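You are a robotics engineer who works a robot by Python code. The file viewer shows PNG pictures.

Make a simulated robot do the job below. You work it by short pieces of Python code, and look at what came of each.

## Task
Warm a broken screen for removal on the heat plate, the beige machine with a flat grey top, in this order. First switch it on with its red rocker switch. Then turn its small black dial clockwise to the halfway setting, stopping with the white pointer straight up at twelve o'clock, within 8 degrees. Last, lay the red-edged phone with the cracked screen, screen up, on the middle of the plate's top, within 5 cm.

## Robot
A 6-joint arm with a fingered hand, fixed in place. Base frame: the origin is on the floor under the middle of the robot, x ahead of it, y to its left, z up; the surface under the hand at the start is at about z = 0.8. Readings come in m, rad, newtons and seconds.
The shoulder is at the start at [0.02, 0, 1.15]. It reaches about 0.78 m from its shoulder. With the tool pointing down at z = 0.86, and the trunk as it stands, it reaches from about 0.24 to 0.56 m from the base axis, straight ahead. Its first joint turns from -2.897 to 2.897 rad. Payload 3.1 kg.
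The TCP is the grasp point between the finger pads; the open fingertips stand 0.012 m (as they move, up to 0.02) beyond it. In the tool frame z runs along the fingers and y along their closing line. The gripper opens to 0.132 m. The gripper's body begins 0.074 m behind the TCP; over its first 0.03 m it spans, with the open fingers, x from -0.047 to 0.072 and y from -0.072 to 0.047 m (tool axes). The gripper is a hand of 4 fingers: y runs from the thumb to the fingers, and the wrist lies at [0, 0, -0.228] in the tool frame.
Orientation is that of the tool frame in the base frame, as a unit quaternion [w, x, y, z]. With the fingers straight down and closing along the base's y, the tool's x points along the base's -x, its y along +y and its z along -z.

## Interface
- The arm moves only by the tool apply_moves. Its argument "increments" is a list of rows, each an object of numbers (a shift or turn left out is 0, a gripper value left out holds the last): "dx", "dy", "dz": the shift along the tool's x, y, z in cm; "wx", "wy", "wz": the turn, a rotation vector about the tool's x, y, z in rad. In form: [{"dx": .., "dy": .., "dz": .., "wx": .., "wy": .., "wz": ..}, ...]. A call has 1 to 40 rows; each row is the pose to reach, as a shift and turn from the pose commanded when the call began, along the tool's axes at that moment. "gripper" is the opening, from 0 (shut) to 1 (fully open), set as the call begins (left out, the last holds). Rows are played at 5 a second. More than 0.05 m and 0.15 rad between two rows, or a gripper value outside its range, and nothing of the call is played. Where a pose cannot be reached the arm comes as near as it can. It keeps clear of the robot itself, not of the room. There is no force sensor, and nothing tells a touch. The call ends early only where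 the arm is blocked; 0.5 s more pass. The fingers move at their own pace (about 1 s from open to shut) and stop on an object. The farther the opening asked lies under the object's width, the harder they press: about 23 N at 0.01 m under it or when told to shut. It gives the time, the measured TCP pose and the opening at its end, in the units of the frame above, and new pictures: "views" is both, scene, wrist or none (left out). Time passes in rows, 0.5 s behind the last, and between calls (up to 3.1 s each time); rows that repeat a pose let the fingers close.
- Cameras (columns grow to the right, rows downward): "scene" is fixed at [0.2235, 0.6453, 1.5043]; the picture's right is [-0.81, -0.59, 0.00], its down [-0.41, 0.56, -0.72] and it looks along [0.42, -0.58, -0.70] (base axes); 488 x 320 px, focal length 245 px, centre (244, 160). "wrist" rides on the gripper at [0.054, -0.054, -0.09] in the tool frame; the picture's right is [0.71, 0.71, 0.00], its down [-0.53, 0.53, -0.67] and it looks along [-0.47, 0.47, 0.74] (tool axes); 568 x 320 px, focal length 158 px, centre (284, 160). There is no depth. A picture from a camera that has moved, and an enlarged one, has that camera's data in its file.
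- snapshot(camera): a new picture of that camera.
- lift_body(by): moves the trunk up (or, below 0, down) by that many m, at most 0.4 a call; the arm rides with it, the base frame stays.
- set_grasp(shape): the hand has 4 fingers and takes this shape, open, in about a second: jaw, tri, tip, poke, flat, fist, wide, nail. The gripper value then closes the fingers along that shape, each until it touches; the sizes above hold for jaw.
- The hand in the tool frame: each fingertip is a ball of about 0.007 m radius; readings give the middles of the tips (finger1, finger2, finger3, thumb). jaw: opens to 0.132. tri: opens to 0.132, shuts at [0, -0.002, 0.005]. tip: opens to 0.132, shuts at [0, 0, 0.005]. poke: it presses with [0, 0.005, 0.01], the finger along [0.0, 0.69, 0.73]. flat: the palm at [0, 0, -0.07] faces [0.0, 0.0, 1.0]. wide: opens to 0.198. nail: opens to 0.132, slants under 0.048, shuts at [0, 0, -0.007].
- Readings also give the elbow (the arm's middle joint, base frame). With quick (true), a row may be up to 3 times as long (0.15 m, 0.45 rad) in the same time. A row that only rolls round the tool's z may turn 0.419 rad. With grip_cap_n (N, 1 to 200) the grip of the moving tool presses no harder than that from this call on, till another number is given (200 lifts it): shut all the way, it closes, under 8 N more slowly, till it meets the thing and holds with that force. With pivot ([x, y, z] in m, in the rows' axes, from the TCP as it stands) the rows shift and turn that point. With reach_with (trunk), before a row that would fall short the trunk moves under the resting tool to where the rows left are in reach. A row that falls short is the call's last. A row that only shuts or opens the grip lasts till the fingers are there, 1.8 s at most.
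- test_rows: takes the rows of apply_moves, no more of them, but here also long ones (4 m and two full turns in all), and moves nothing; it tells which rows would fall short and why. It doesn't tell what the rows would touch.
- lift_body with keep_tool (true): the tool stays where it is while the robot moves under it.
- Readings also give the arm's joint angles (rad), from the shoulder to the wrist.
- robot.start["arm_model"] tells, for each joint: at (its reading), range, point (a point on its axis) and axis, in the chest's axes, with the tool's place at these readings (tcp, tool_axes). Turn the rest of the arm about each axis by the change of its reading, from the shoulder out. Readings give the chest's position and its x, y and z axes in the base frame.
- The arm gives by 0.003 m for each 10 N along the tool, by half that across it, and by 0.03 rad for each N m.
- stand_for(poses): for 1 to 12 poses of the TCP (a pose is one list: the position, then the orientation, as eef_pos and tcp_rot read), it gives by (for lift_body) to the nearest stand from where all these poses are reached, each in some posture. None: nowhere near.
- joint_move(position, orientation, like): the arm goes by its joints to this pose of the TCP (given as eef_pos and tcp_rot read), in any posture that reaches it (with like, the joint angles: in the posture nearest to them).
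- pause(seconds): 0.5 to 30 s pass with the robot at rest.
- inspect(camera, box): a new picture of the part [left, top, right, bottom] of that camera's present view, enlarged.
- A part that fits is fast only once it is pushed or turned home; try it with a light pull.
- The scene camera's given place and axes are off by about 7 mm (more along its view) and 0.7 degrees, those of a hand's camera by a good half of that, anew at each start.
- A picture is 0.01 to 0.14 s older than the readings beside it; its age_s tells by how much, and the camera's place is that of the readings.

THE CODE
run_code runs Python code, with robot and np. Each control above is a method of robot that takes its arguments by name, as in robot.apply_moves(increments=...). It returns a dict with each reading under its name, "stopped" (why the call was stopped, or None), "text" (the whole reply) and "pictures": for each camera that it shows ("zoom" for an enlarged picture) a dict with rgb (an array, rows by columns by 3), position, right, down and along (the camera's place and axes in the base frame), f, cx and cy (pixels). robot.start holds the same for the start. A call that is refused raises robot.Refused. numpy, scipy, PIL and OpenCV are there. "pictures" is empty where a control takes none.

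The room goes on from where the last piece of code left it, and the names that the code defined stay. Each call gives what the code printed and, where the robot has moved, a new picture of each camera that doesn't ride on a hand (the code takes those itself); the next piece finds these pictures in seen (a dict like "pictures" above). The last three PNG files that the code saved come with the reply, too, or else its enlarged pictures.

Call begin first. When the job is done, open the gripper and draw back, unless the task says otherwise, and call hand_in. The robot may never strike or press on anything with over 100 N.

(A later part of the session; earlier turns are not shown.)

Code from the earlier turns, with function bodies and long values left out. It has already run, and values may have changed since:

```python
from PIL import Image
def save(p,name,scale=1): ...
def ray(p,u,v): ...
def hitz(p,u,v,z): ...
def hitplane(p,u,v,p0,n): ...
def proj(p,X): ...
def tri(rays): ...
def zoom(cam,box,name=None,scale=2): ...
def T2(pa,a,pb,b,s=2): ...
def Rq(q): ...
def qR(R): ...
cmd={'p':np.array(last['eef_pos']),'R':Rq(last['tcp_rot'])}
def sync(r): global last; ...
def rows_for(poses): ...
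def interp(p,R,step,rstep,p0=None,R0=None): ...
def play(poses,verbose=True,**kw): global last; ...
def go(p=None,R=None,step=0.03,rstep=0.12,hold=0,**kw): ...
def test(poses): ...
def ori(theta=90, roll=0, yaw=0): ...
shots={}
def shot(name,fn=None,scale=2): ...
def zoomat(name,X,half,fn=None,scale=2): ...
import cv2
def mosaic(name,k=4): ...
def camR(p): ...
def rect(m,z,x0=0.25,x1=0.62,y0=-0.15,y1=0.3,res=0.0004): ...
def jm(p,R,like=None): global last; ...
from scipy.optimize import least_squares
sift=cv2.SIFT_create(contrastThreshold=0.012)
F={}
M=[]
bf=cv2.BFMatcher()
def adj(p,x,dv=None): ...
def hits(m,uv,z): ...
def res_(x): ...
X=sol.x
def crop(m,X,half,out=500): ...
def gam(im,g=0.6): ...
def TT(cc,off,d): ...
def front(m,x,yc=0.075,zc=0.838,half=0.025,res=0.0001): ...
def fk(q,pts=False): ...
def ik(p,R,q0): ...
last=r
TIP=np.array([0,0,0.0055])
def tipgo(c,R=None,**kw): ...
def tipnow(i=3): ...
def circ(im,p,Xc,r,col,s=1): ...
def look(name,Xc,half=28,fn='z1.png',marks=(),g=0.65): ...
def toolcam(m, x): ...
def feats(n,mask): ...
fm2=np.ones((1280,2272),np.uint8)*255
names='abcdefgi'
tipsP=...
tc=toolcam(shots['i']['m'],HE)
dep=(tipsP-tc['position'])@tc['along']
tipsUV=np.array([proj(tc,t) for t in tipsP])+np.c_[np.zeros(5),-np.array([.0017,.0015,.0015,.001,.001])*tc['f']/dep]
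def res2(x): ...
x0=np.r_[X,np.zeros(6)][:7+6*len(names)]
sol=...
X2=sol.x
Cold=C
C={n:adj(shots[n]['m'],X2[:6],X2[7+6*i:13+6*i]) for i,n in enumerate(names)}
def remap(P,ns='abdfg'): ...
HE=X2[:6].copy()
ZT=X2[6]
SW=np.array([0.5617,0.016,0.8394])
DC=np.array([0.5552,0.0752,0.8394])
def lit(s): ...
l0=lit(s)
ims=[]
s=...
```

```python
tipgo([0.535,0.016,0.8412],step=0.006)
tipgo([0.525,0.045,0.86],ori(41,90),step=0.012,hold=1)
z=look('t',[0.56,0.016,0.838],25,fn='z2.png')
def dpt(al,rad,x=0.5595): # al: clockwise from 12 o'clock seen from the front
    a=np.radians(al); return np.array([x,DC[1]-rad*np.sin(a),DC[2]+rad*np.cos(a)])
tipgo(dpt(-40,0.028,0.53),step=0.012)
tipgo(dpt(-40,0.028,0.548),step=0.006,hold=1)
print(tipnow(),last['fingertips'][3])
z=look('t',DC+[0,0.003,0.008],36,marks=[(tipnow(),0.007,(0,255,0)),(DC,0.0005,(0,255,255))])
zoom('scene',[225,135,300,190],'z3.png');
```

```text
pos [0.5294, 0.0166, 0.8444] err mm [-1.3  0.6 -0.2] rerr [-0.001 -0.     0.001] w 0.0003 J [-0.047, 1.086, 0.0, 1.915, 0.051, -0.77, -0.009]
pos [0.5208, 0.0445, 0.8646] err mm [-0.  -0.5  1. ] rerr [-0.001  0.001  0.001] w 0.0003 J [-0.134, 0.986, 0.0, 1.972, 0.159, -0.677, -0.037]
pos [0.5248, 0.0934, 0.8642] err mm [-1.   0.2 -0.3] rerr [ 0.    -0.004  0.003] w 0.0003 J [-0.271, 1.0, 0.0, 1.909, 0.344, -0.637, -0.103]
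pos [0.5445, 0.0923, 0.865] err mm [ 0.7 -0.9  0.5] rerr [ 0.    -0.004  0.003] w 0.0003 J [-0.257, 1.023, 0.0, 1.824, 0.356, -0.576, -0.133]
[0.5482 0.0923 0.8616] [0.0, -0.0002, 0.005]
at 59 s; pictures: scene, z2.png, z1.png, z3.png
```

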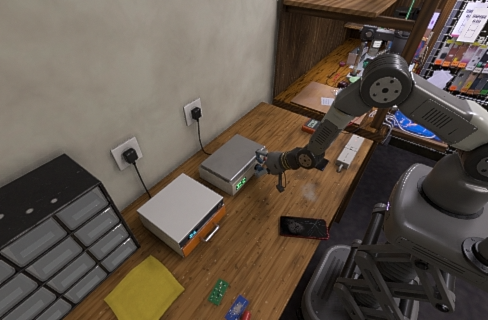

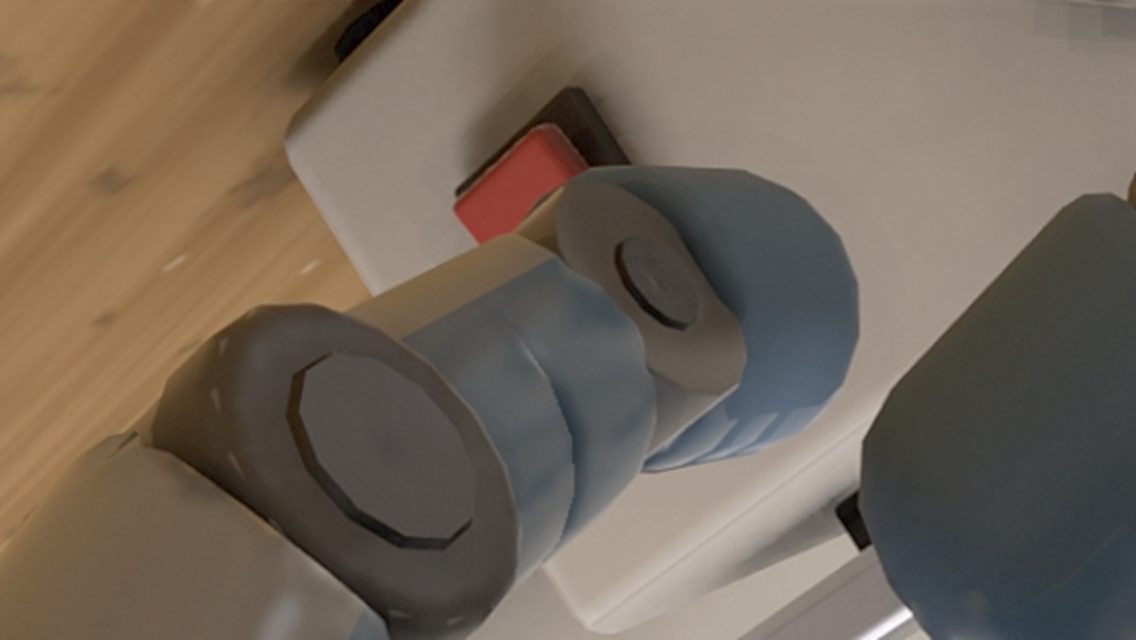

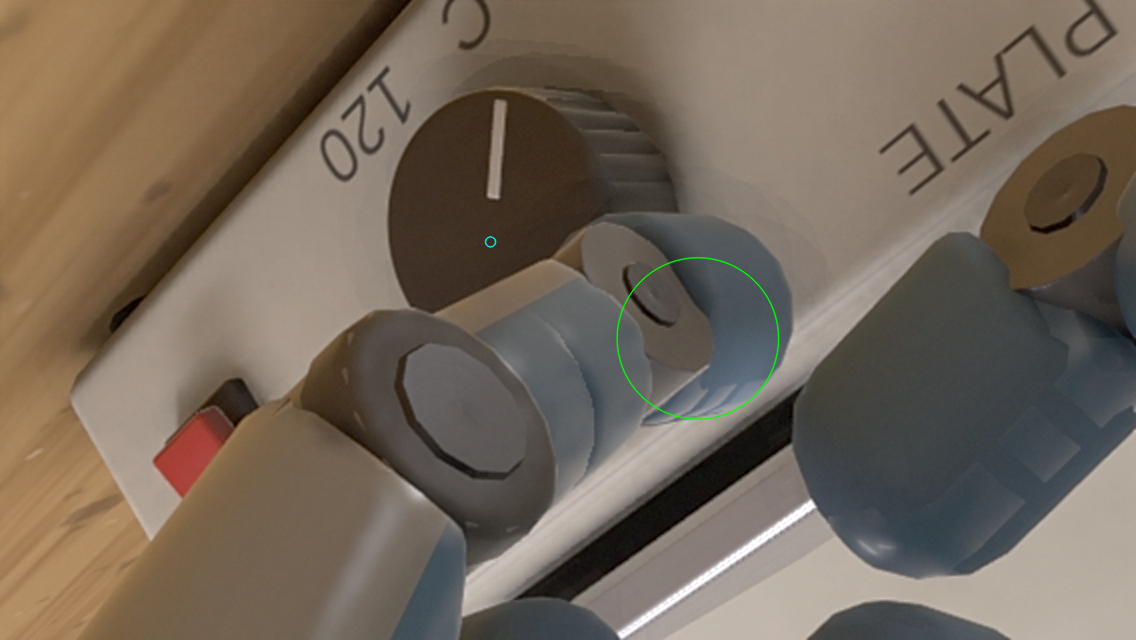

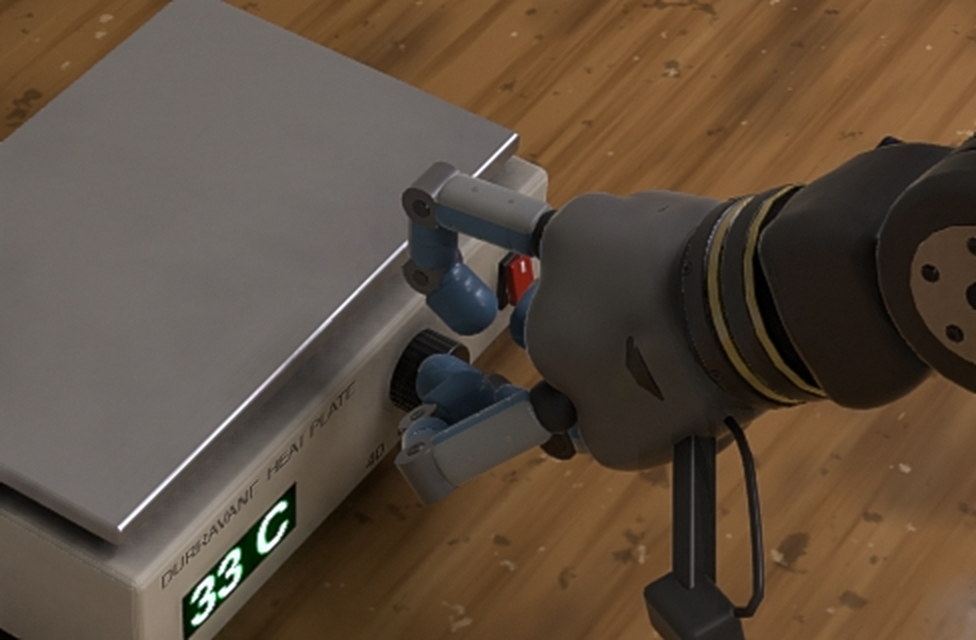

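```python
def pointer(z,show=None):
    im=front(z,0.5548,DC[1],DC[2],0.02,0.0001)
    f=im.astype(float); g=f.mean(2); yy,xx=np.mgrid[:g.shape[0],:g.shape[1]]; rr=np.hypot(xx-200,yy-200)
    th=cv2.morphologyEx(g.astype('f4'),cv2.MORPH_TOPHAT,cv2.getStructuringElement(cv2.MORPH_ELLIPSE,(31,31)))
    th[rr>150]=0
    mk=(th>0.55*th[rr<110].max()).astype('u1'); n,lab,st,ce=cv2.connectedComponentsWithStats(mk)
    k=1+np.argmax([th[(lab==i)&(rr<115)].sum() for i in range(1,n)]); P=np.c_[xx[lab==k],yy[lab==k]].astype(float)
    c=P.mean(0); u,s_,vt=np.linalg.svd(P-c,full_matrices=False); d=vt[0]*np.sign(vt[0]@(c-200))
    ang=np.degrees(np.arctan2(d[0],-d[1])); L=np.ptp((P-c)@d)
    out=gam(im).copy(); cv2.line(out,tuple((c-d*120).astype(int).tolist()),tuple((c+d*120).astype(int).tolist()),(0,255,0),1); cv2.circle(out,(200,200),134,(0,255,255),1)
    return round(ang,1),round(L/10,1),out
print(pointer(z)[:2])
tipgo(dpt(-40,0.028),step=0.004)
ims=[]
for rad in (0.024,0.022,0.020):
    tipgo(dpt(-40,rad),step=0.002,hold=1); t=tipnow(); print(rad,t,np.hypot(*(t-DC)[1:]).round(4),last['fingertips'][3])
    z=look('t',DC+[0,0.003,0.008],36,fn=None); a=pointer(z); print(a[:2]); ims.append(gam(z['rgb']))
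def arc(a0,a1,rad,da=4,x=0.5595,hold=1):
    n=max(1,int(np.ceil(abs(a1-a0)/da)))
    ps=[(dpt(a0+(a1-a0)*k/n,rad,x)-cmd['R']@TIP,cmd['R']) for k in range(1,n+1)]
    return play(ps+[ps[-1]]*hold)
arc(-40,-25,0.020); t=tipnow(); print(t,np.hypot(*(t-DC)[1:]).round(4),last['fingertips'][3])
z=look('t',DC+[0,0.003,0.008],36,fn=None); a=pointer(z); print(a[:2]); ims.append(gam(z['rgb']))
Image.fromarray(np.vstack([np.hstack(ims[:2]),np.hstack(ims[2:])])).save('z1.png'); Image.fromarray(a[2]).save('z2.png')
```

```text
(np.float64(-135.0), np.float64(9.2))
pos [0.5548, 0.0932, 0.864] err mm [-0.5  0.  -0.5] rerr [ 0.    -0.004  0.003] w 0.0003 J [-0.25, 1.04, 0.0, 1.773, 0.365, -0.545, -0.152]
pos [0.5558, 0.0902, 0.8606] err mm [ 0.5 -0.4 -0.8] rerr [ 0.    -0.004  0.003] w 0.0003 J [-0.241, 1.051, 0.0, 1.766, 0.351, -0.548, -0.143]
0.024 [0.5595 0.0902 0.8572] 0.0233 [0.0, -0.0002, 0.005]
(np.float64(-134.6), np.float64(9.2))
pos [0.5558, 0.0897, 0.8596] err mm [ 0.5  0.4 -0.3] rerr [ 0.    -0.004  0.003] w 0.0003 J [-0.239, 1.054, 0.0, 1.766, 0.344, -0.55, -0.14]
0.022 [0.5595 0.0897 0.8562] 0.0222 [0.0, -0.0002, 0.005]
(np.float64(-134.7), np.float64(9.2))
pos [0.5556, 0.0877, 0.8577] err mm [ 0.3 -0.4 -0.6] rerr [ 0.    -0.004  0.003] w 0.0003 J [-0.236, 1.061, 0.0, 1.765, 0.337, -0.555, -0.134]
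0.02 [0.5593 0.0877 0.8543] 0.0194 [0.0, -0.0002, 0.005]
(np.float64(-134.7), np.float64(9.2))
pos [0.5555, 0.0834, 0.8601] err mm [ 0.2 -0.3 -1. ] rerr [ 0.    -0.004  0.003] w 0.0003 J [-0.223, 1.049, 0.0, 1.775, 0.323, -0.55, -0.131]
[0.5601 0.0836 0.8565] 0.0191 [0.0002, 0.0003, 0.0058]
(np.float64(-134.7), np.float64(9.2))
at 64 s; pictures: scene, z1.png, z2.png
```

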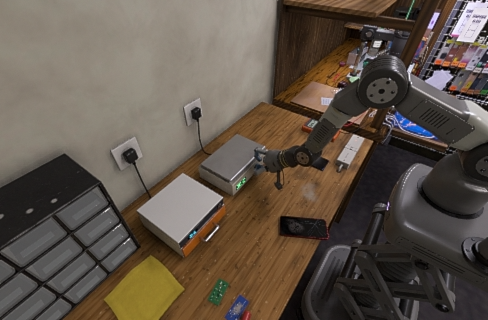

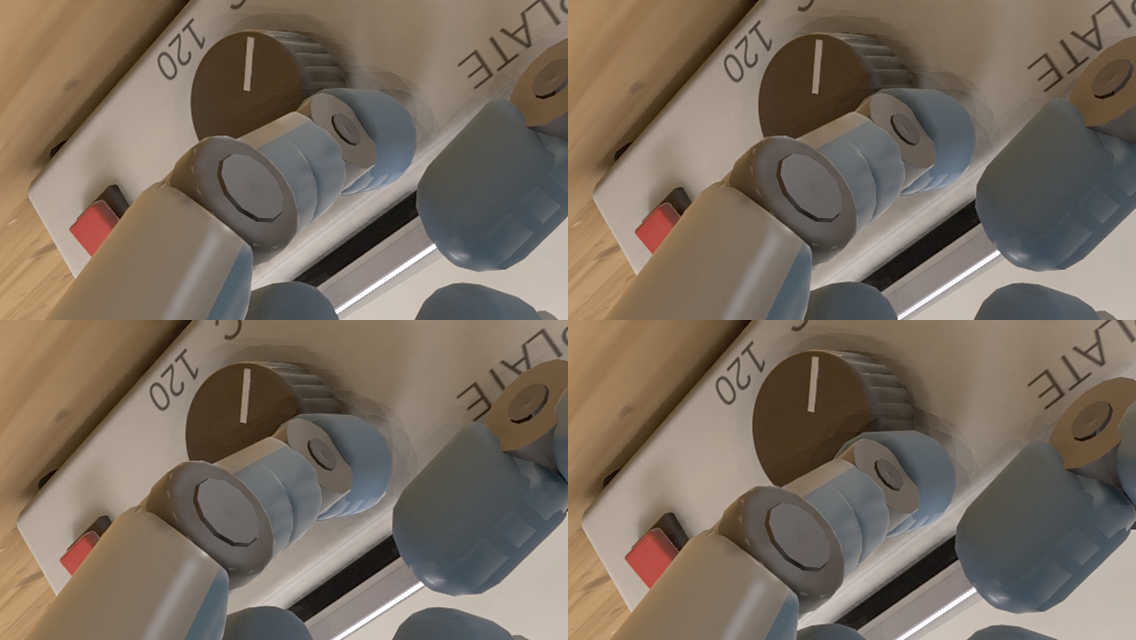

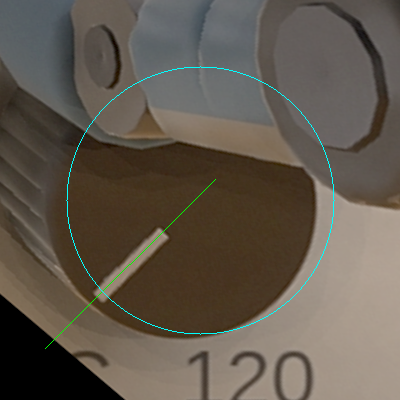

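```python
ims=[]
def st():
    t=tipnow(); z=look('t',DC+[0,0.003,0.008],36,fn=None); a=pointer(z)
    print('  tip',t,'rad',np.hypot(*(t-DC)[1:]).round(4),last['fingertips'][3],'ptr',a[:2]); ims.append(gam(z['rgb'])); return a
tipgo(dpt(-25,0.018),step=0.002,hold=1); st()
arc(-25,-10,0.018); a=st()
Image.fromarray(np.hstack(ims)).save('z1.png'); Image.fromarray(a[2]).save('z2.png')
```

```text
pos [0.5554, 0.0826, 0.8591] err mm [ 0.1 -0.2 -0.2] rerr [ 0.    -0.004  0.003] w 0.0003 J [-0.222, 1.052, 0.0, 1.775, 0.318, -0.555, -0.126]
  tip [0.5591 0.0827 0.8565] rad 0.0186 [0.0001, 0.0004, 0.0045] ptr (np.float64(-134.4), np.float64(9.3))
pos [0.5548, 0.0777, 0.8607] err mm [-0.5 -0.6 -0. ] rerr [ 0.    -0.004  0.003] w 0.0003 J [-0.209, 1.047, 0.0, 1.78, 0.3, -0.553, -0.12]
  tip [0.5581 0.0779 0.8578] rad 0.0185 [0.0002, -0.0001, 0.0044] ptr (np.float64(-125.2), np.float64(9.3))
at 66 s; pictures: scene, z1.png, z2.png
```

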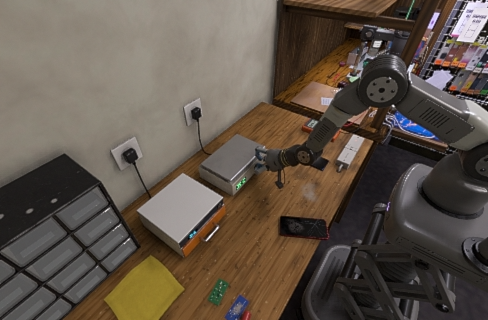

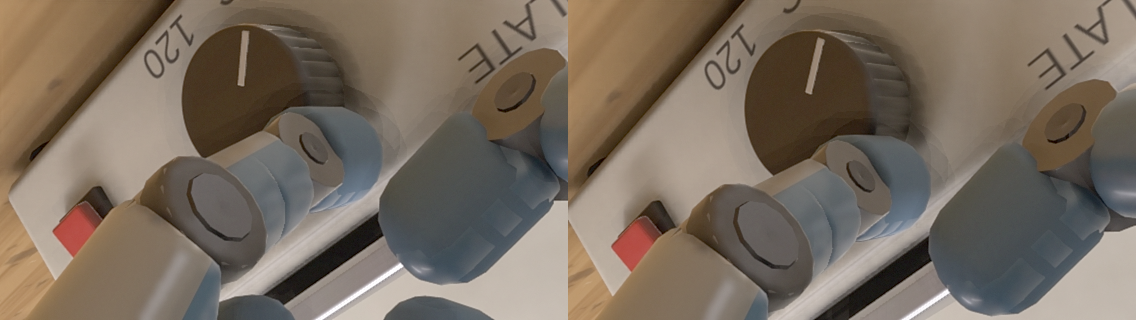

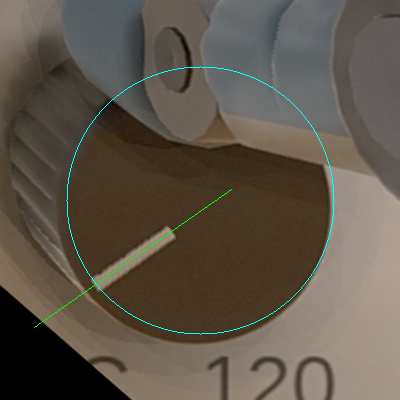

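```python
ims=[]
tipgo(dpt(-10,0.017),step=0.002)
arc(-10,15,0.017); a=st()
arc(15,40,0.017); a=st()
Image.fromarray(np.hstack(ims)).save('z1.png'); Image.fromarray(a[2]).save('z2.png')
```

```text
pos [0.5546, 0.0778, 0.8602] err mm [-0.7 -0.4  0.4] rerr [ 0.    -0.004  0.003] w 0.0003 J [-0.209, 1.049, 0.0, 1.78, 0.3, -0.555, -0.12]
pos [0.5559, 0.0706, 0.8599] err mm [ 0.6 -0.2  0.5] rerr [ 0.001 -0.002  0.004] w 0.0003 J [-0.19, 1.047, 0.0, 1.784, 0.269, -0.557, -0.106]
  tip [0.5604 0.0712 0.857 ] rad 0.018 [0.0006, 0.0007, 0.0053] ptr (np.float64(-113.6), np.float64(9.3))
pos [0.5555, 0.0624, 0.858] err mm [ 0.2 -1.9  2. ] rerr [ 0.    -0.005 -0.   ] w 0.0003 J [-0.171, 1.056, 0.0, 1.787, 0.239, -0.571, -0.091]
  tip [0.5595 0.0617 0.8545] rad 0.0203 [-0.0007, 0.0, 0.0053] ptr (np.float64(-73.3), np.float64(9.3))
at 71 s; pictures: scene, z1.png, z2.png
```

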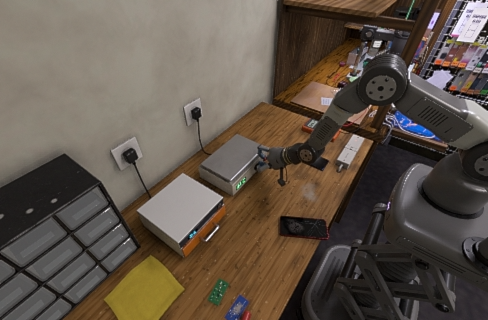

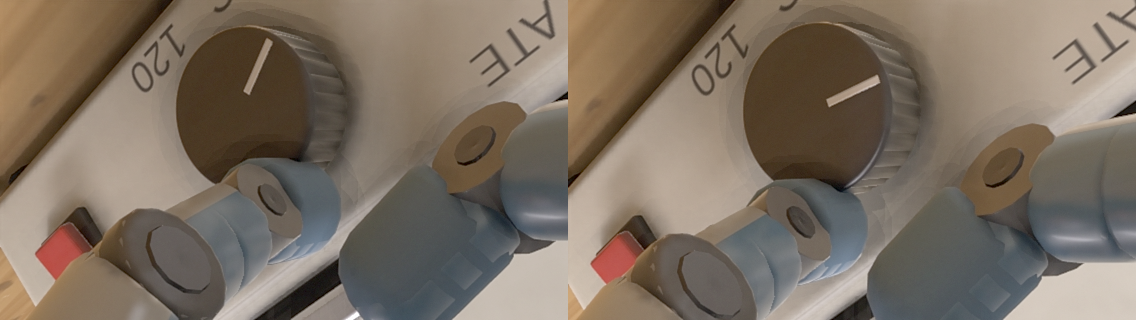

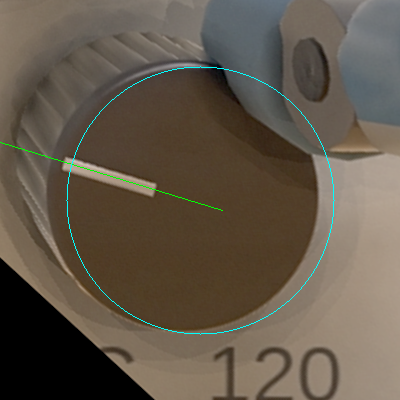

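```python
ims=[]
tipgo(dpt(40,0.027),step=0.003); a=st()
arc(40,-22,0.027,da=10,hold=0)
tipgo(dpt(-22,0.0163),step=0.003,hold=1); a=st()
arc(-22,0,0.0163); a=st()
arc(0,18,0.0166); a=st()
Image.fromarray(np.vstack([np.hstack(ims[:2]),np.hstack(ims[2:])])).save('z1.png'); Image.fromarray(a[2]).save('z2.png')
```

```text
pos [0.5547, 0.0583, 0.8641] err mm [-0.6  0.5  0.4] rerr [ 0.001 -0.001  0.002] w 0.0003 J [-0.155, 1.033, 0.0, 1.806, 0.218, -0.559, -0.084]
  tip [0.558  0.0581 0.8567] rad 0.0244 [-0.0002, -0.0034, 0.0073] ptr (np.float64(-65.1), np.float64(9.4))
pos [0.5545, 0.0863, 0.8683] err mm [-0.8  1.   0.3] rerr [ 0.001 -0.001  0.002] w 0.0003 J [-0.229, 1.028, 0.0, 1.787, 0.333, -0.543, -0.138]
pos [0.5551, 0.0816, 0.8579] err mm [-0.2  0.3 -0.2] rerr [ 0.001 -0.001  0.002] w 0.0003 J [-0.218, 1.056, 0.0, 1.773, 0.311, -0.557, -0.122]
  tip [0.5595 0.0812 0.8564] rad 0.0181 [-0.0004, 0.0018, 0.0043] ptr (np.float64(-65.0), np.float64(9.5))
pos [0.5549, 0.0764, 0.8614] err mm [-0.4  1.2  2.1] rerr [-0.002 -0.004  0.002] w 0.0003 J [-0.202, 1.049, 0.0, 1.78, 0.29, -0.555, -0.115]
  tip [0.5589 0.0769 0.8584] rad 0.019 [0.0005, 0.0003, 0.005] ptr (np.float64(-46.8), np.float64(9.4))
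pos [0.5556, 0.07, 0.861] err mm [ 0.3 -0.1  2.2] rerr [-0.001 -0.006  0.001] w 0.0003 J [-0.188, 1.049, 0.0, 1.785, 0.269, -0.56, -0.105]
  tip [0.559  0.0701 0.8587] rad 0.02 [0.0001, 0.0005, 0.0041] ptr (np.float64(-24.6), np.float64(9.4))
at 78 s; pictures: scene, z1.png, z2.png
```

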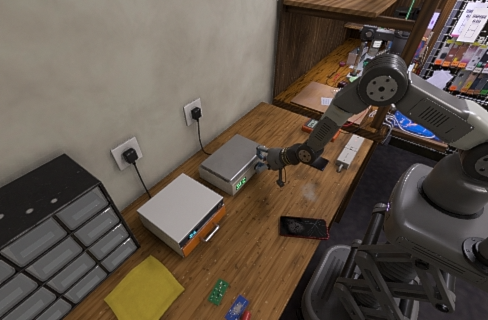

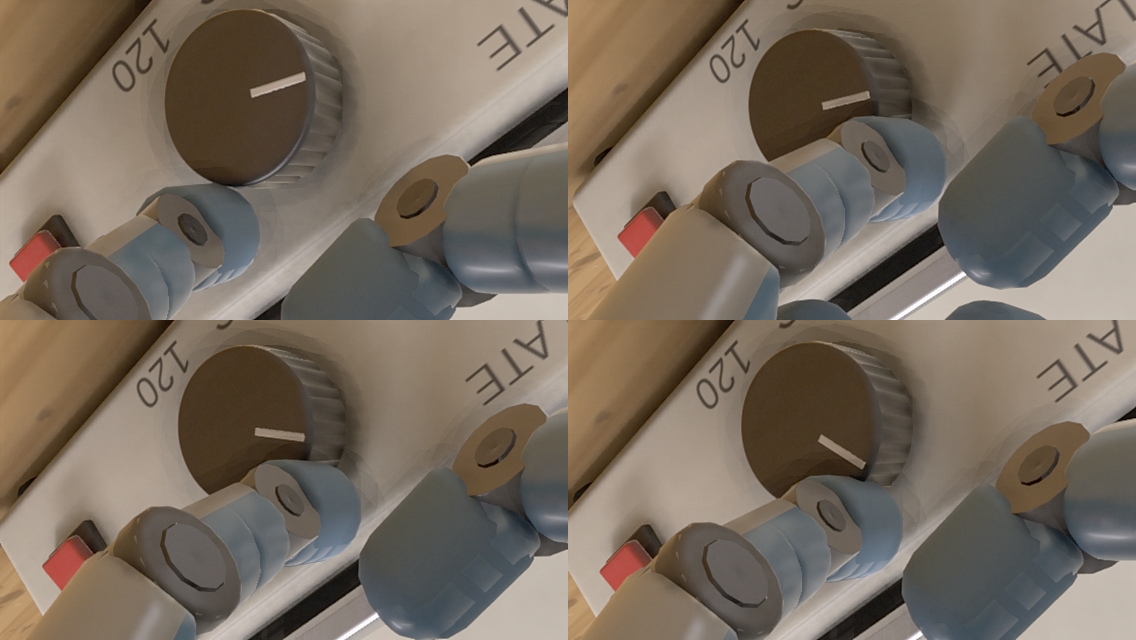

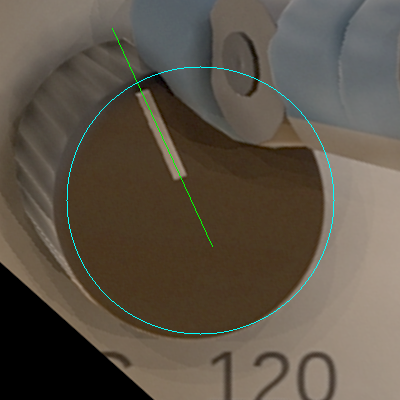

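```python
ims=[]
arc(18,30,0.0168); a=st()
tipgo(dpt(30,0.030),step=0.003,hold=1); a=st()
Image.fromarray(np.hstack(ims)).save('z1.png'); Image.fromarray(a[2]).save('z2.png')
```

```text
pos [0.5561, 0.0672, 0.8605] err mm [0.8 0.4 2.9] rerr [-0.001 -0.006  0.001] w 0.0003 J [-0.18, 1.051, 0.0, 1.787, 0.253, -0.564, -0.098]
  tip [0.5595 0.0673 0.8582] rad 0.0204 [0.0001, 0.0005, 0.0041] ptr (np.float64(-6.6), np.float64(9.3))
pos [0.5544, 0.0603, 0.8681] err mm [-0.9  0.1 -0.9] rerr [-0.001  0.001  0.001] w 0.0003 J [-0.162, 1.014, 0.0, 1.815, 0.23, -0.552, -0.091]
  tip [0.5573 0.0599 0.8625] rad 0.0277 [-0.0004, -0.0023, 0.0059] ptr (np.float64(4.0), np.float64(9.4))
at 81 s; pictures: scene, z1.png, z2.png
```

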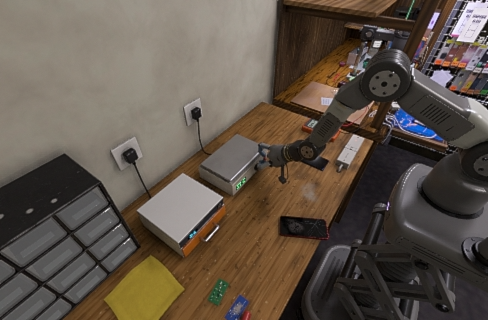

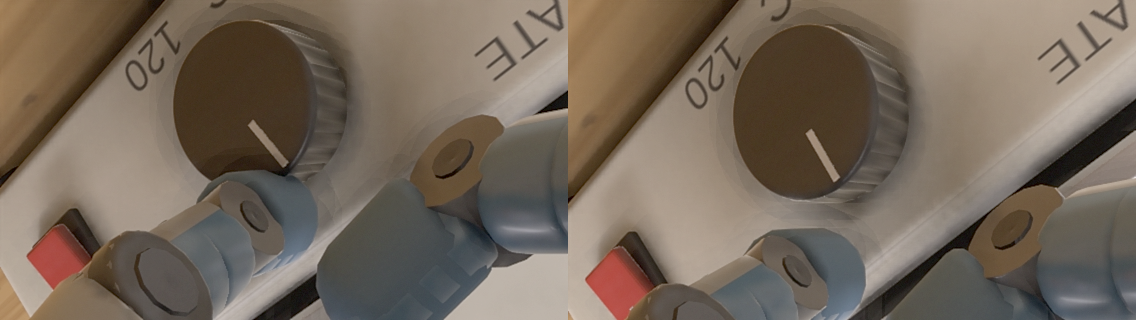

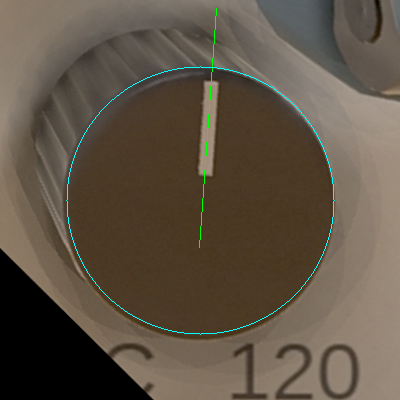

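```python
tipgo(dpt(30,0.034,0.53),step=0.006)
tipgo([0.51,0.05,0.875],step=0.012,hold=1)
z=look('t',DC,25,fn=None); a=pointer(z); print(a[:2]); Image.fromarray(a[2]).save('z2.png')
go([0.49,0.05,0.97],step=0.025)
r=robot.set_grasp(shape='tip'); last=r
R=ori(90,45,0); p=np.array([0.46,0.11,1.04]); q,_=ik(p,R,[0,0.7,0,1.5,0,1,-0.6]); jm(p,R,like=q)
go([0.50,0.11,1.06],ori(80,45,8),hold=2)
mosaic('j'); save(shots['j']['m'],'j.png',0.5)
go([0.33,0.20,0.93],ori(90,45,30),hold=2)
mosaic('k'); save(shots['k']['m'],'k.png',0.5)
```

```text
pos [0.5252, 0.0577, 0.874] err mm [-0.6 -0.5  1.5] rerr [ 0.    -0.001  0.003] w 0.0003 J [-0.169, 0.963, 0.0, 1.957, 0.211, -0.639, -0.059]
pos [0.5054, 0.0493, 0.8795] err mm [-0.4 -0.7  0.9] rerr [ 0.    -0.001  0.003] w 0.0003 J [-0.154, 0.916, 0.0, 2.059, 0.178, -0.695, -0.037]
(np.float64(3.8), np.float64(9.3))
pos [0.49, 0.05, 0.9701] err mm [0.  0.  0.1] rerr [ 0.    -0.001  0.003] w 0.0003 J [-0.164, 0.572, 0.0, 2.222, 0.248, -0.515, -0.11]
jm pos [0.4608, 0.1103, 1.0415] err [0.8 0.3 1.5] [0.003 0.001 0.001] J [-0.241, 0.644, 0.0, 1.347, 0.003, 1.15, -0.546] None
pos [0.4988, 0.1106, 1.0608] err mm [-1.2  0.6  0.8] rerr [-0.003  0.001 -0.002] w 0.1303 J [-0.232, 0.627, 0.0, 1.316, -0.021, 1.028, -0.681]
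pos [0.3312, 0.2006, 0.9288] err mm [ 1.2  0.6 -1.2] rerr [-0.    -0.002 -0.001] w 0.1303 J [-0.572, 0.597, 0.0, 1.92, -0.003, 0.621, -0.737]
at 91 s; pictures: scene, z2.png, j.png, k.png
```

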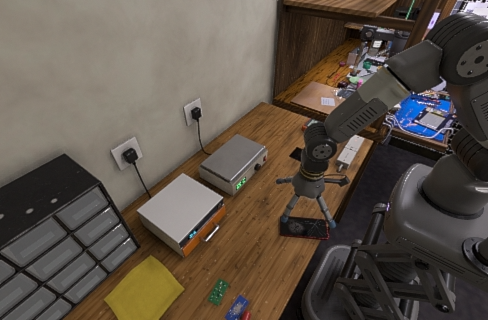

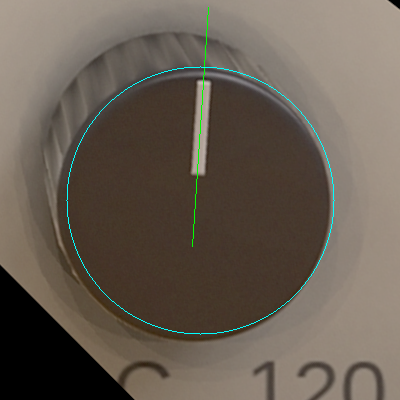

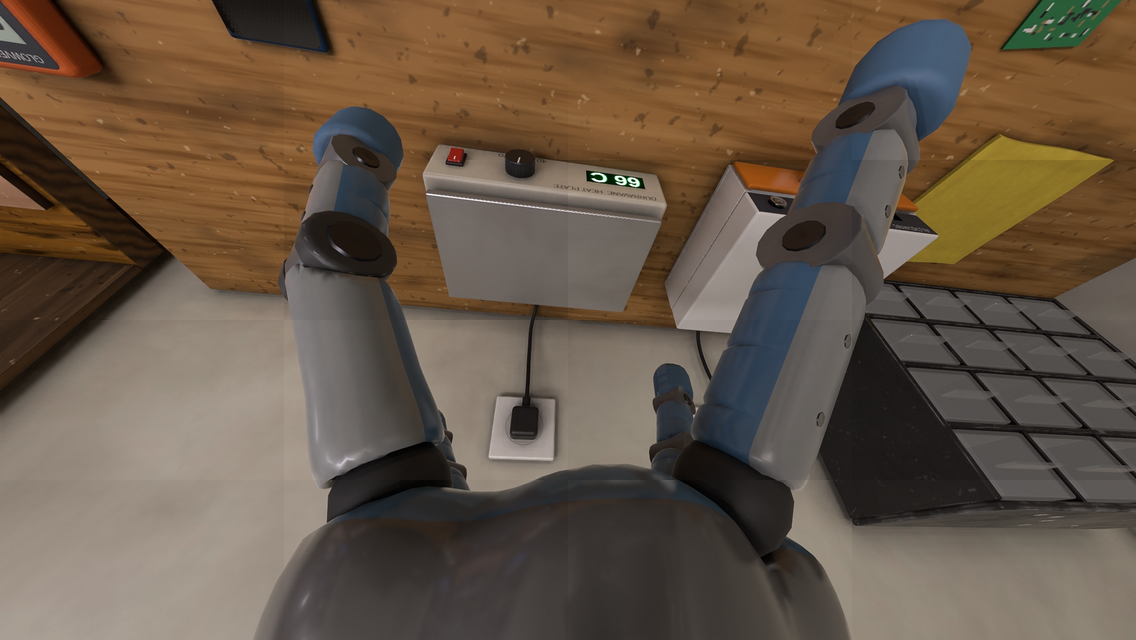

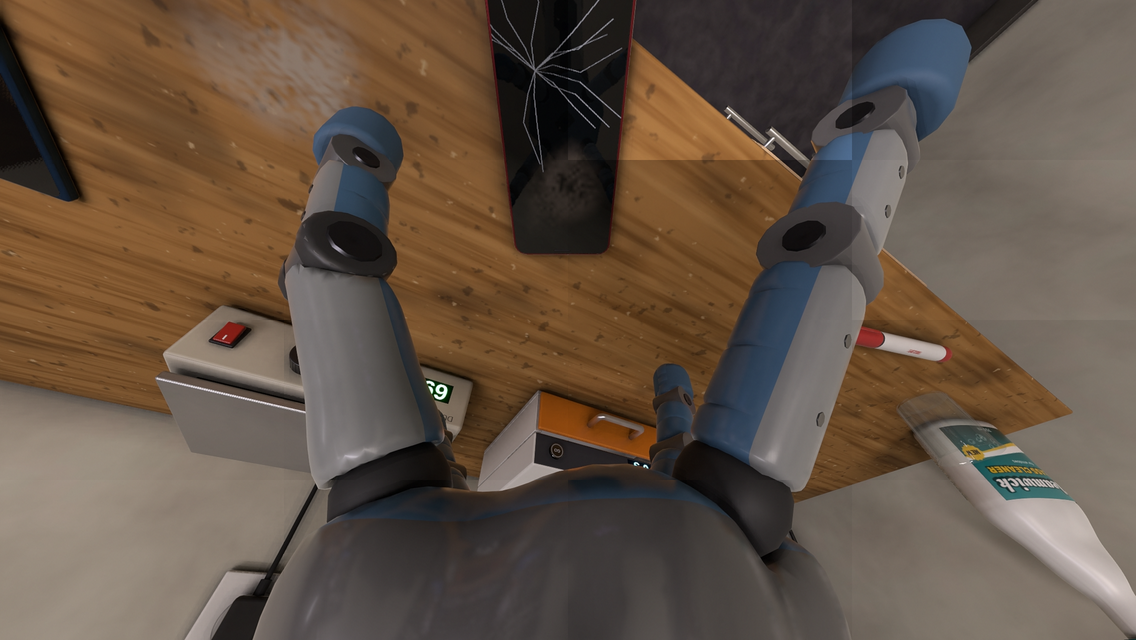

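```python
go([0.29,0.17,0.92],ori(90,-30,30),hold=2)
mosaic('l'); save(shots['l']['m'],'l.png',0.5)
go([0.31,0.19,0.91],ori(90,135,30),hold=2)
mosaic('m'); save(shots['m']['m'],'m.png',0.5)
for n in 'jklm': C[n]=adj(shots[n]['m'],HE)
ims=[rect(C[n],ZT+0.009,0.19,0.43,0.09,0.31,0.0004)[0] for n in 'klm']
Image.fromarray(gam(np.hstack(ims))).save('rect.png')
```

```text
pos [0.2895, 0.1696, 0.9203] err mm [-0.5 -0.4  0.3] rerr [-0.     0.004 -0.003] w 0.1303 J [-0.559, 0.51, 0.0, 2.15, 0.007, 0.485, -2.063]
pos [0.3107, 0.1909, 0.9098] err mm [ 0.7  0.9 -0.2] rerr [-0.004 -0.001 -0.002] w 0.1303 J [-0.581, 0.6, 0.0, 2.025, -0.007, 0.517, 0.85]
at 99 s; pictures: scene, l.png, m.png, rect.png
```

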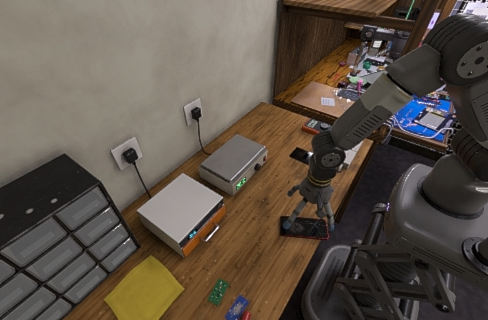

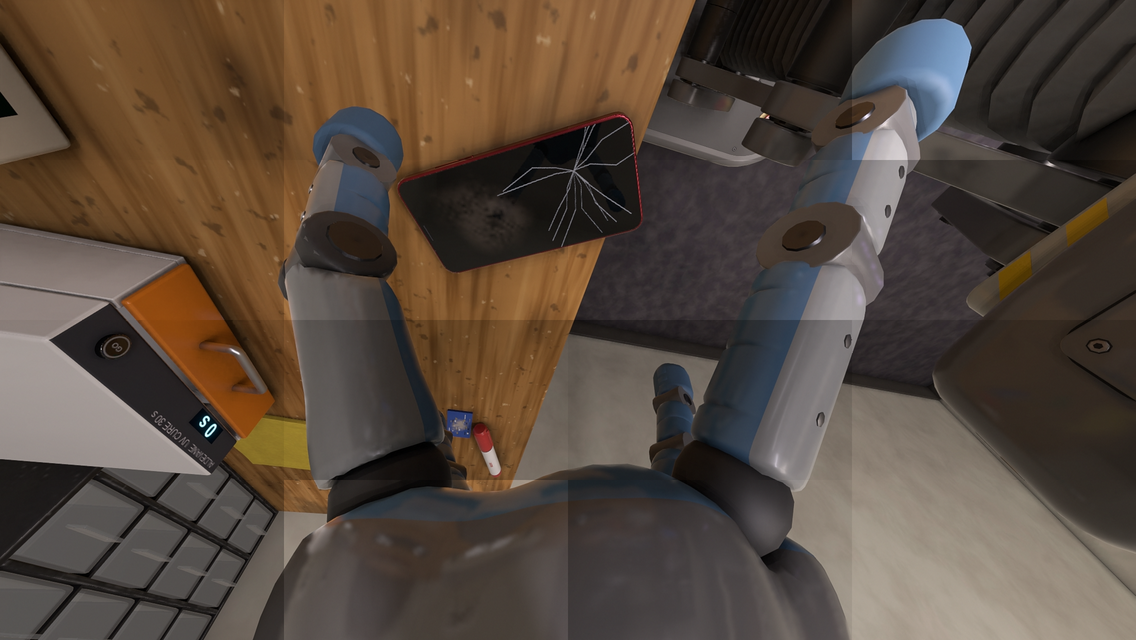

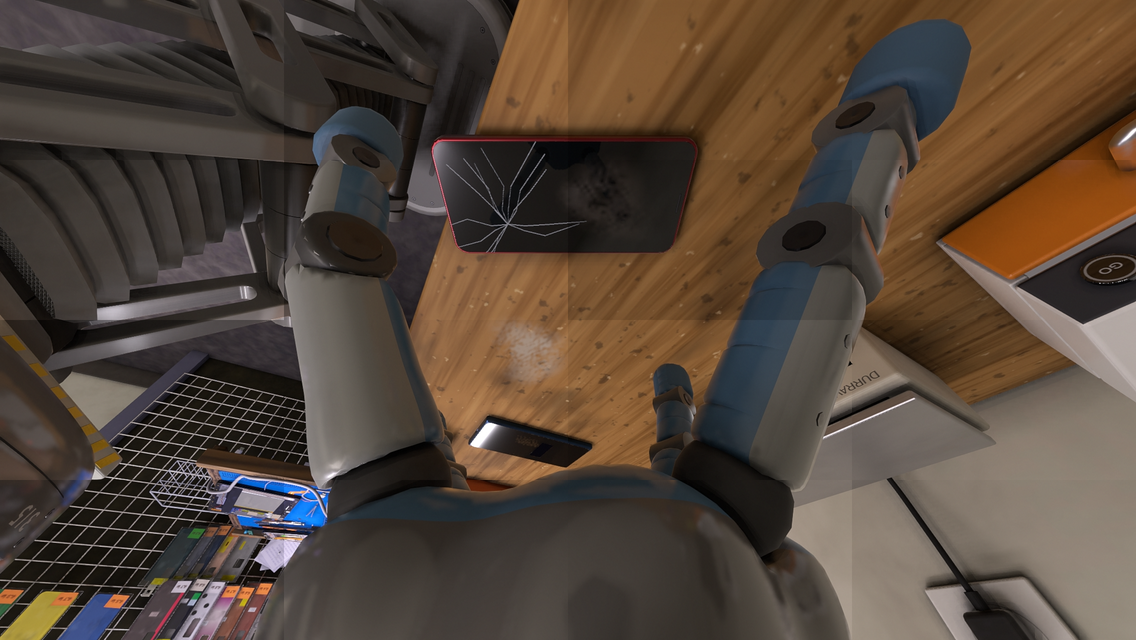

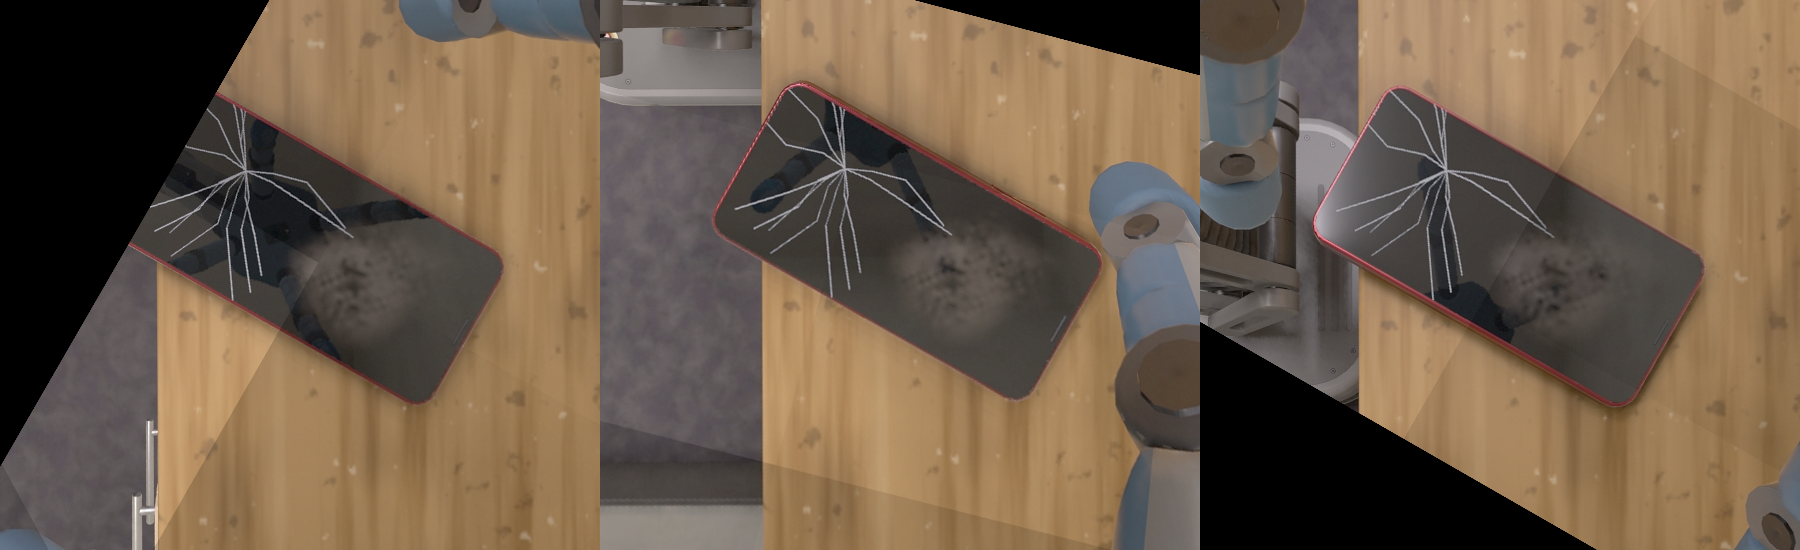

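```python
def rp(n,u,v): return ray(C[n],*proj(C[n],[0.19+u*0.0004,0.09+v*0.0004,ZT+0.009]))
print('crack',tri([rp('k',246,171),rp('l',245,168),rp('m',246,170)]),tri([rp('k',352,236),rp('l',351,234),rp('m',353,237)]))
def rect2(m,c,ang,hl,hw,res):
    u=np.array([np.cos(np.radians(ang)),np.sin(np.radians(ang)),0]); v=np.array([-u[1],u[0],0])
    A,B=np.meshgrid(np.arange(-hl,hl,res),np.arange(-hw,hw,res)); P=np.array(c)+A[...,None]*u-B[...,None]*v-m['position']
    c=P@camR(m); uu=m['cx']+m['f']*c[...,0]/c[...,2]-0.5; vv=m['cy']+m['f']*c[...,1]/c[...,2]-0.5
    return cv2.remap(m['rgb'],uu.astype('f4'),vv.astype('f4'),cv2.INTER_LINEAR)
PC=np.array([0.3133,0.1877,0.8107]); PA=30.6
ims=[gam(rect2(C[n],PC,PA,0.1,0.05,0.0002)) for n in 'lm']
for im in ims: cv2.rectangle(im,(500-370,250-175),(500+370,250+175),(0,255,0),1)
Image.fromarray(np.vstack(ims)).save('rect.png')
# plate top corners
cj={'FR':(427,195),'FL':(661,221),'BL':(624,311),'BR':(449,297)}
print('FR',tri([ray(C['j'],427*2,195*2),ray(C['k'],157*2,378*2),ray(C['d'],670*2,301*2)]))
print('BR',tri([ray(C['j'],449*2,297*2),ray(C['k'],190*2,454*2),ray(C['c'],925*2,318*2)]))
for k,uv in cj.items(): print(k,hitz(C['j'],uv[0]*2,uv[1]*2,0.875))
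Image.fromarray(gam(crop(C['m'],PC,330,1000)['rgb'])[200:800]).save('z1.png')
```

```text
crack (array([0.2883, 0.1578, 0.8101]), [0.0005760075884673983, 0.0005547986075637699, 0.0002187126543273802]) (array([0.3311, 0.1844, 0.8096]), [0.0001668869748128883, 0.0005747743255751346, 0.00044925301516527164])
FR (array([ 0.584 , -0.0044,  0.8767]), [0.0007859544921339855, 0.00020490021984757671, 0.0007807386123718072])
BR (array([ 0.7163, -0.0035,  0.8803]), [0.0014728898474392954, 0.0010182581293243739, 0.002125274781035414])
FR [ 0.5858 -0.0047  0.875 ]
FL [0.5829 0.2137 0.875 ]
BL [0.7215 0.2163 0.875 ]
BR [ 0.7248 -0.0067  0.875 ]
at 99 s; pictures: rect.png, z1.png
```

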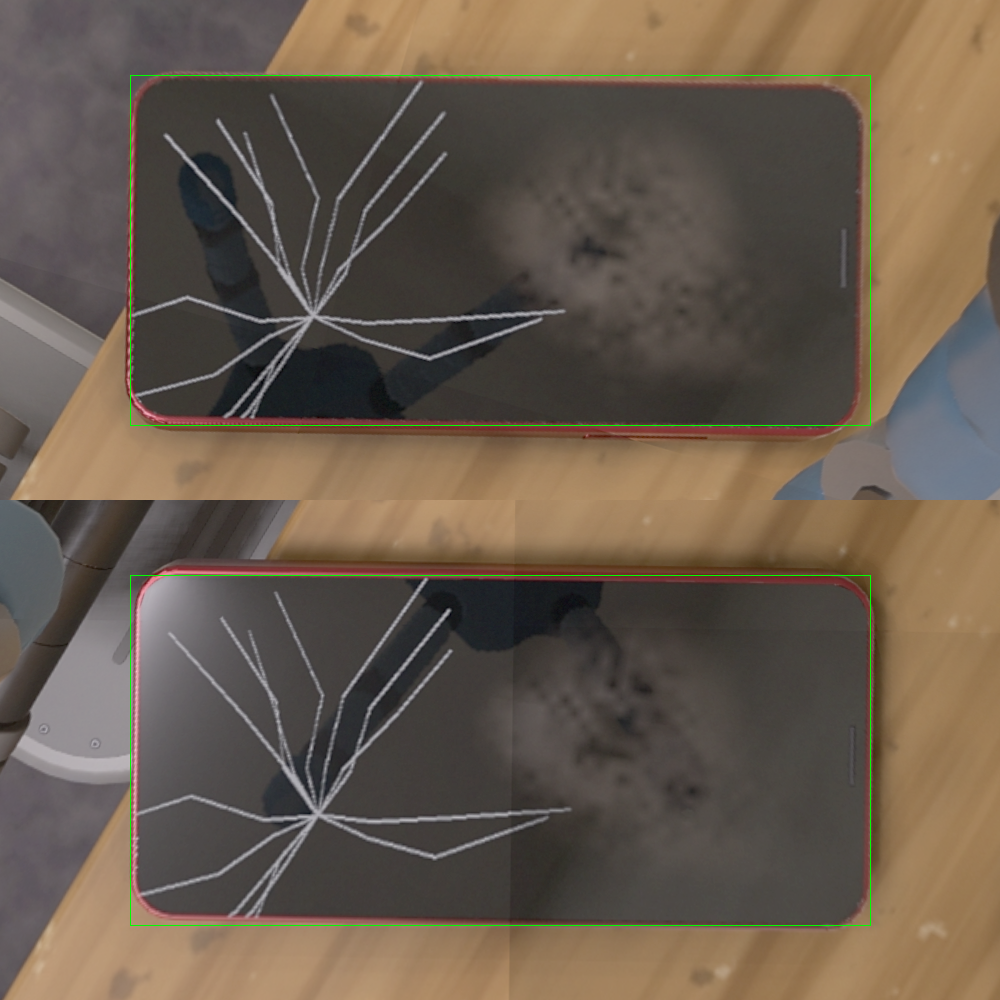

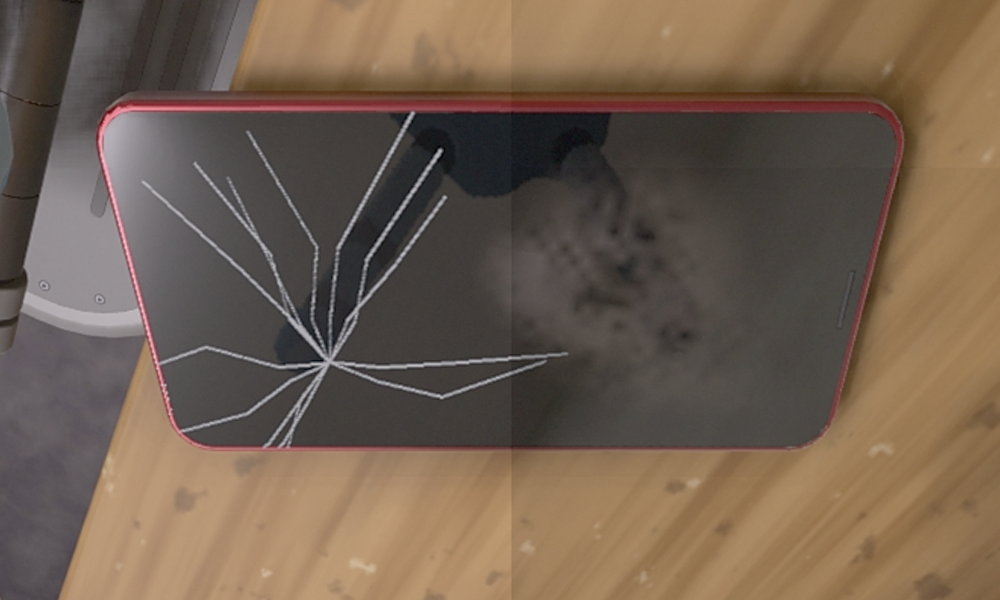

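```python
PC=np.array([0.3133,0.1875,0.810]); PA=29.8
U=np.array([np.cos(np.radians(PA)),np.sin(np.radians(PA)),0])
TH=64; D=0.012; BALL=np.array([0,0,0.005])
Rg=ori(TH,0,PA); Gc=np.array([*(PC-D*U)[:2],ZT+0.007]); Gp=Gc-Rg@BALL
Rp=ori(TH,0,0); Lc=np.array([0.648-D,0.110,0.877+0.007]); Lp=Lc-Rp@BALL
for p,R,q0 in [(Gp,Rg,[-.6,.7,0,2.3,0,-.4,-1.5]),(Gp+[0,0,.08],Rg,[-.6,.7,0,2.3,0,-.4,-1.5]),(Gp+[0,0,.14],Rg,[-.6,.7,0,2.3,0,-.4,-1.5]),(Lp,Rp,[-.2,1.3,0,.8,0,.7,-1.5]),(Lp+[0,0,.06],Rp,[-.2,1.3,0,.8,0,.7,-1.5]),(Lp+[-.12,0,.08],Rp,[-.2,1.3,0,.8,0,.7,-1.5])]:
    print(p,*ik(p,R,q0))
print(robot.stand_for(poses=[[*map(float,Gp),*qR(Rg)],[*map(float,Lp),*qR(Rp)]])['text'])
```

```text
[0.301  0.1804 0.8132] [-0.5869  0.9161  0.      2.3637  0.0522 -0.5905 -1.5538] 1.620616753534857e-14
[0.301  0.1804 0.8932] [-0.5868  0.5643  0.      2.4819  0.0829 -0.3574 -1.5882] 3.0864479505048093e-09
[0.301  0.1804 0.9532] [-0.5867  0.3014  0.      2.5039  0.2461 -0.1189 -1.755 ] 9.770360833004553e-13
[0.6338 0.11   0.8885] [-0.2087  1.2892  0.      0.7845 -0.1549  0.6296 -1.257 ] 2.437847960660485e-13
[0.6338 0.11   0.9485] [-0.2087  1.1562  0.      0.8238 -0.1379  0.7224 -1.2788] 5.0182101503748695e-11
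[0.5138 0.11   0.9685] [-0.2694  0.6726  0.      1.6988 -0.3461  0.3513 -1.0009] 1.1051395194246589e-12
by: None
at 99 s; pictures: scene
```

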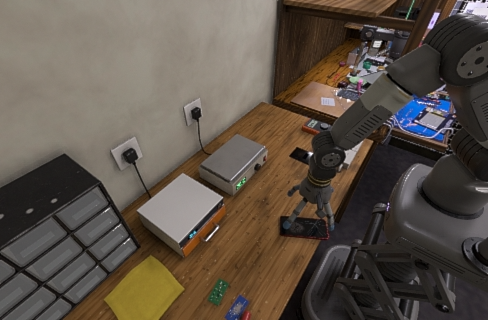

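```python
def sf(*ps): return robot.stand_for(poses=[[*map(float,p),*qR(R)] for p,R in ps])['text']
for th in (70,64,58,52):
    R1=ori(th,0,PA);R2=ori(th,0,0)
    print(th,'grasp',sf((Gc-R1@BALL,R1)),'| place',sf((Lc-R2@BALL,R2)))
test([(Gp+[0,0,0.08],Rg),(Gp,Rg)])
test([(np.array([0.5,0.11,0.98]),ori(80,0,0)),(Lp+[0,0,0.06],Rp),(Lp,Rp)]);
```

```text
70 grasp by: 0.0 | place by: None
64 grasp by: 0.0 | place by: None
58 grasp by: 0.0 | place by: 0.0
52 grasp by: 0.0 | place by: -0.1
would fall short: row 1, 2 (row 1: joint 4 at its end (1 is at the shoulder); short by 0.003 m and 0.105 rad; another posture of the arm reaches the last pose; with reach_with the robot looks for a place from which the rows are in reach)
fingertips at the last pose, as now bent (base frame): [[0.222, 0.135, 0.78], [0.267, 0.245, 0.809], [0.372, 0.221, 0.863], [0.339, 0.118, 0.809]]
every row is in reach
fingertips at the last pose, as now bent (base frame): [[0.543, 0.11, 0.855], [0.636, 0.183, 0.884], [0.716, 0.11, 0.939], [0.636, 0.037, 0.884]]
at 99 s; pictures: scene
```

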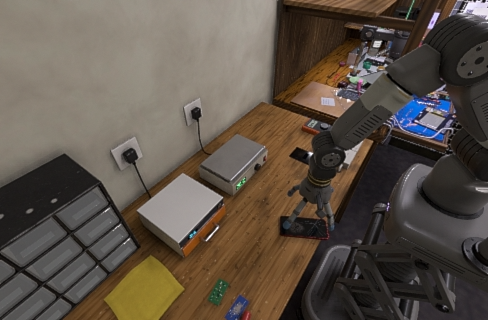

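```python
TH=62
Rg=ori(TH,0,PA); Gp=Gc-Rg@BALL; Rp=ori(TH,0,0); Lp=Lc-Rp@BALL
go([0.32,0.19,0.95],ori(90,0,PA))
p=Gp+[0.015,0.009,0.095]; q,_=ik(p,Rg,[-.6,.7,0,2.3,0,-.4,-1.5]); print(q)
jm(p,Rg,like=q)
go(Gp+[0,0,0.05],step=0.015,hold=2,gripper=0.72)
print(last['text'])
def tips(): return np.array([tipnow(i) for i in range(4)])
print(tips())
shot('n','w.png'); zoom('scene',[260,160,370,260],'z1.png');
```

```text
pos [0.3196, 0.1894, 0.9506] err mm [-0.4 -0.6  0.6] rerr [-0.003  0.005  0.002] w 0.1303 J [-0.565, 0.51, 0.0, 1.977, -0.002, 0.658, -1.529]
[-0.5857  0.5264  0.      2.4494  0.0967 -0.3222 -1.6042]
jm pos [0.3159, 0.191, 0.9069] err [ 0.1  1.6 -1.3] [-0.003 -0.002  0.003] J [-0.59, 0.522, 0.0, 2.456, 0.103, -0.325, -1.609] None
pos [0.3006, 0.1809, 0.8644] err mm [-0.2  0.5  1.2] rerr [-0.003 -0.002  0.003] w 0.0935 J [-0.593, 0.703, 0.0, 2.48, 0.068, -0.529, -1.567]
t: 106.3
eef_pos: [0.3006, 0.1809, 0.8644]
tcp_rot: [0.234, -0.251, 0.937, 0.061]
grip_width: 0.0935
shape: tip
fingertips: [[0.0929, -0.0006, -0.0063], [0.0, 0.0536, 0.0047], [-0.0968, 0.0004, -0.01], [-0.0003, -0.0548, 0.0046]]
joint angles: [-0.593, 0.703, 0.0, 2.48, 0.068, -0.529, -1.567]
elbow: [0.1852, 0.1151, 1.3367]
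joints allow a turn about the tool's z of: [4.538, -1.396]
trunk travel left (down, up): [-0.275, 0.111]
chest position: [0.0, 0.0012, 1.1488]
chest axes: [[1.0, 0.0, -0.0009], [0.0, 1.0, -0.0012], [0.0009, 0.0012, 1.0]]
[[0.2273 0.1379 0.8264]
 [0.2758 0.2284 0.8601]
 [0.3703 0.2217 0.9187]
 [0.3301 0.1346 0.8607]]
at 106 s; pictures: scene, w.png, z1.png
```

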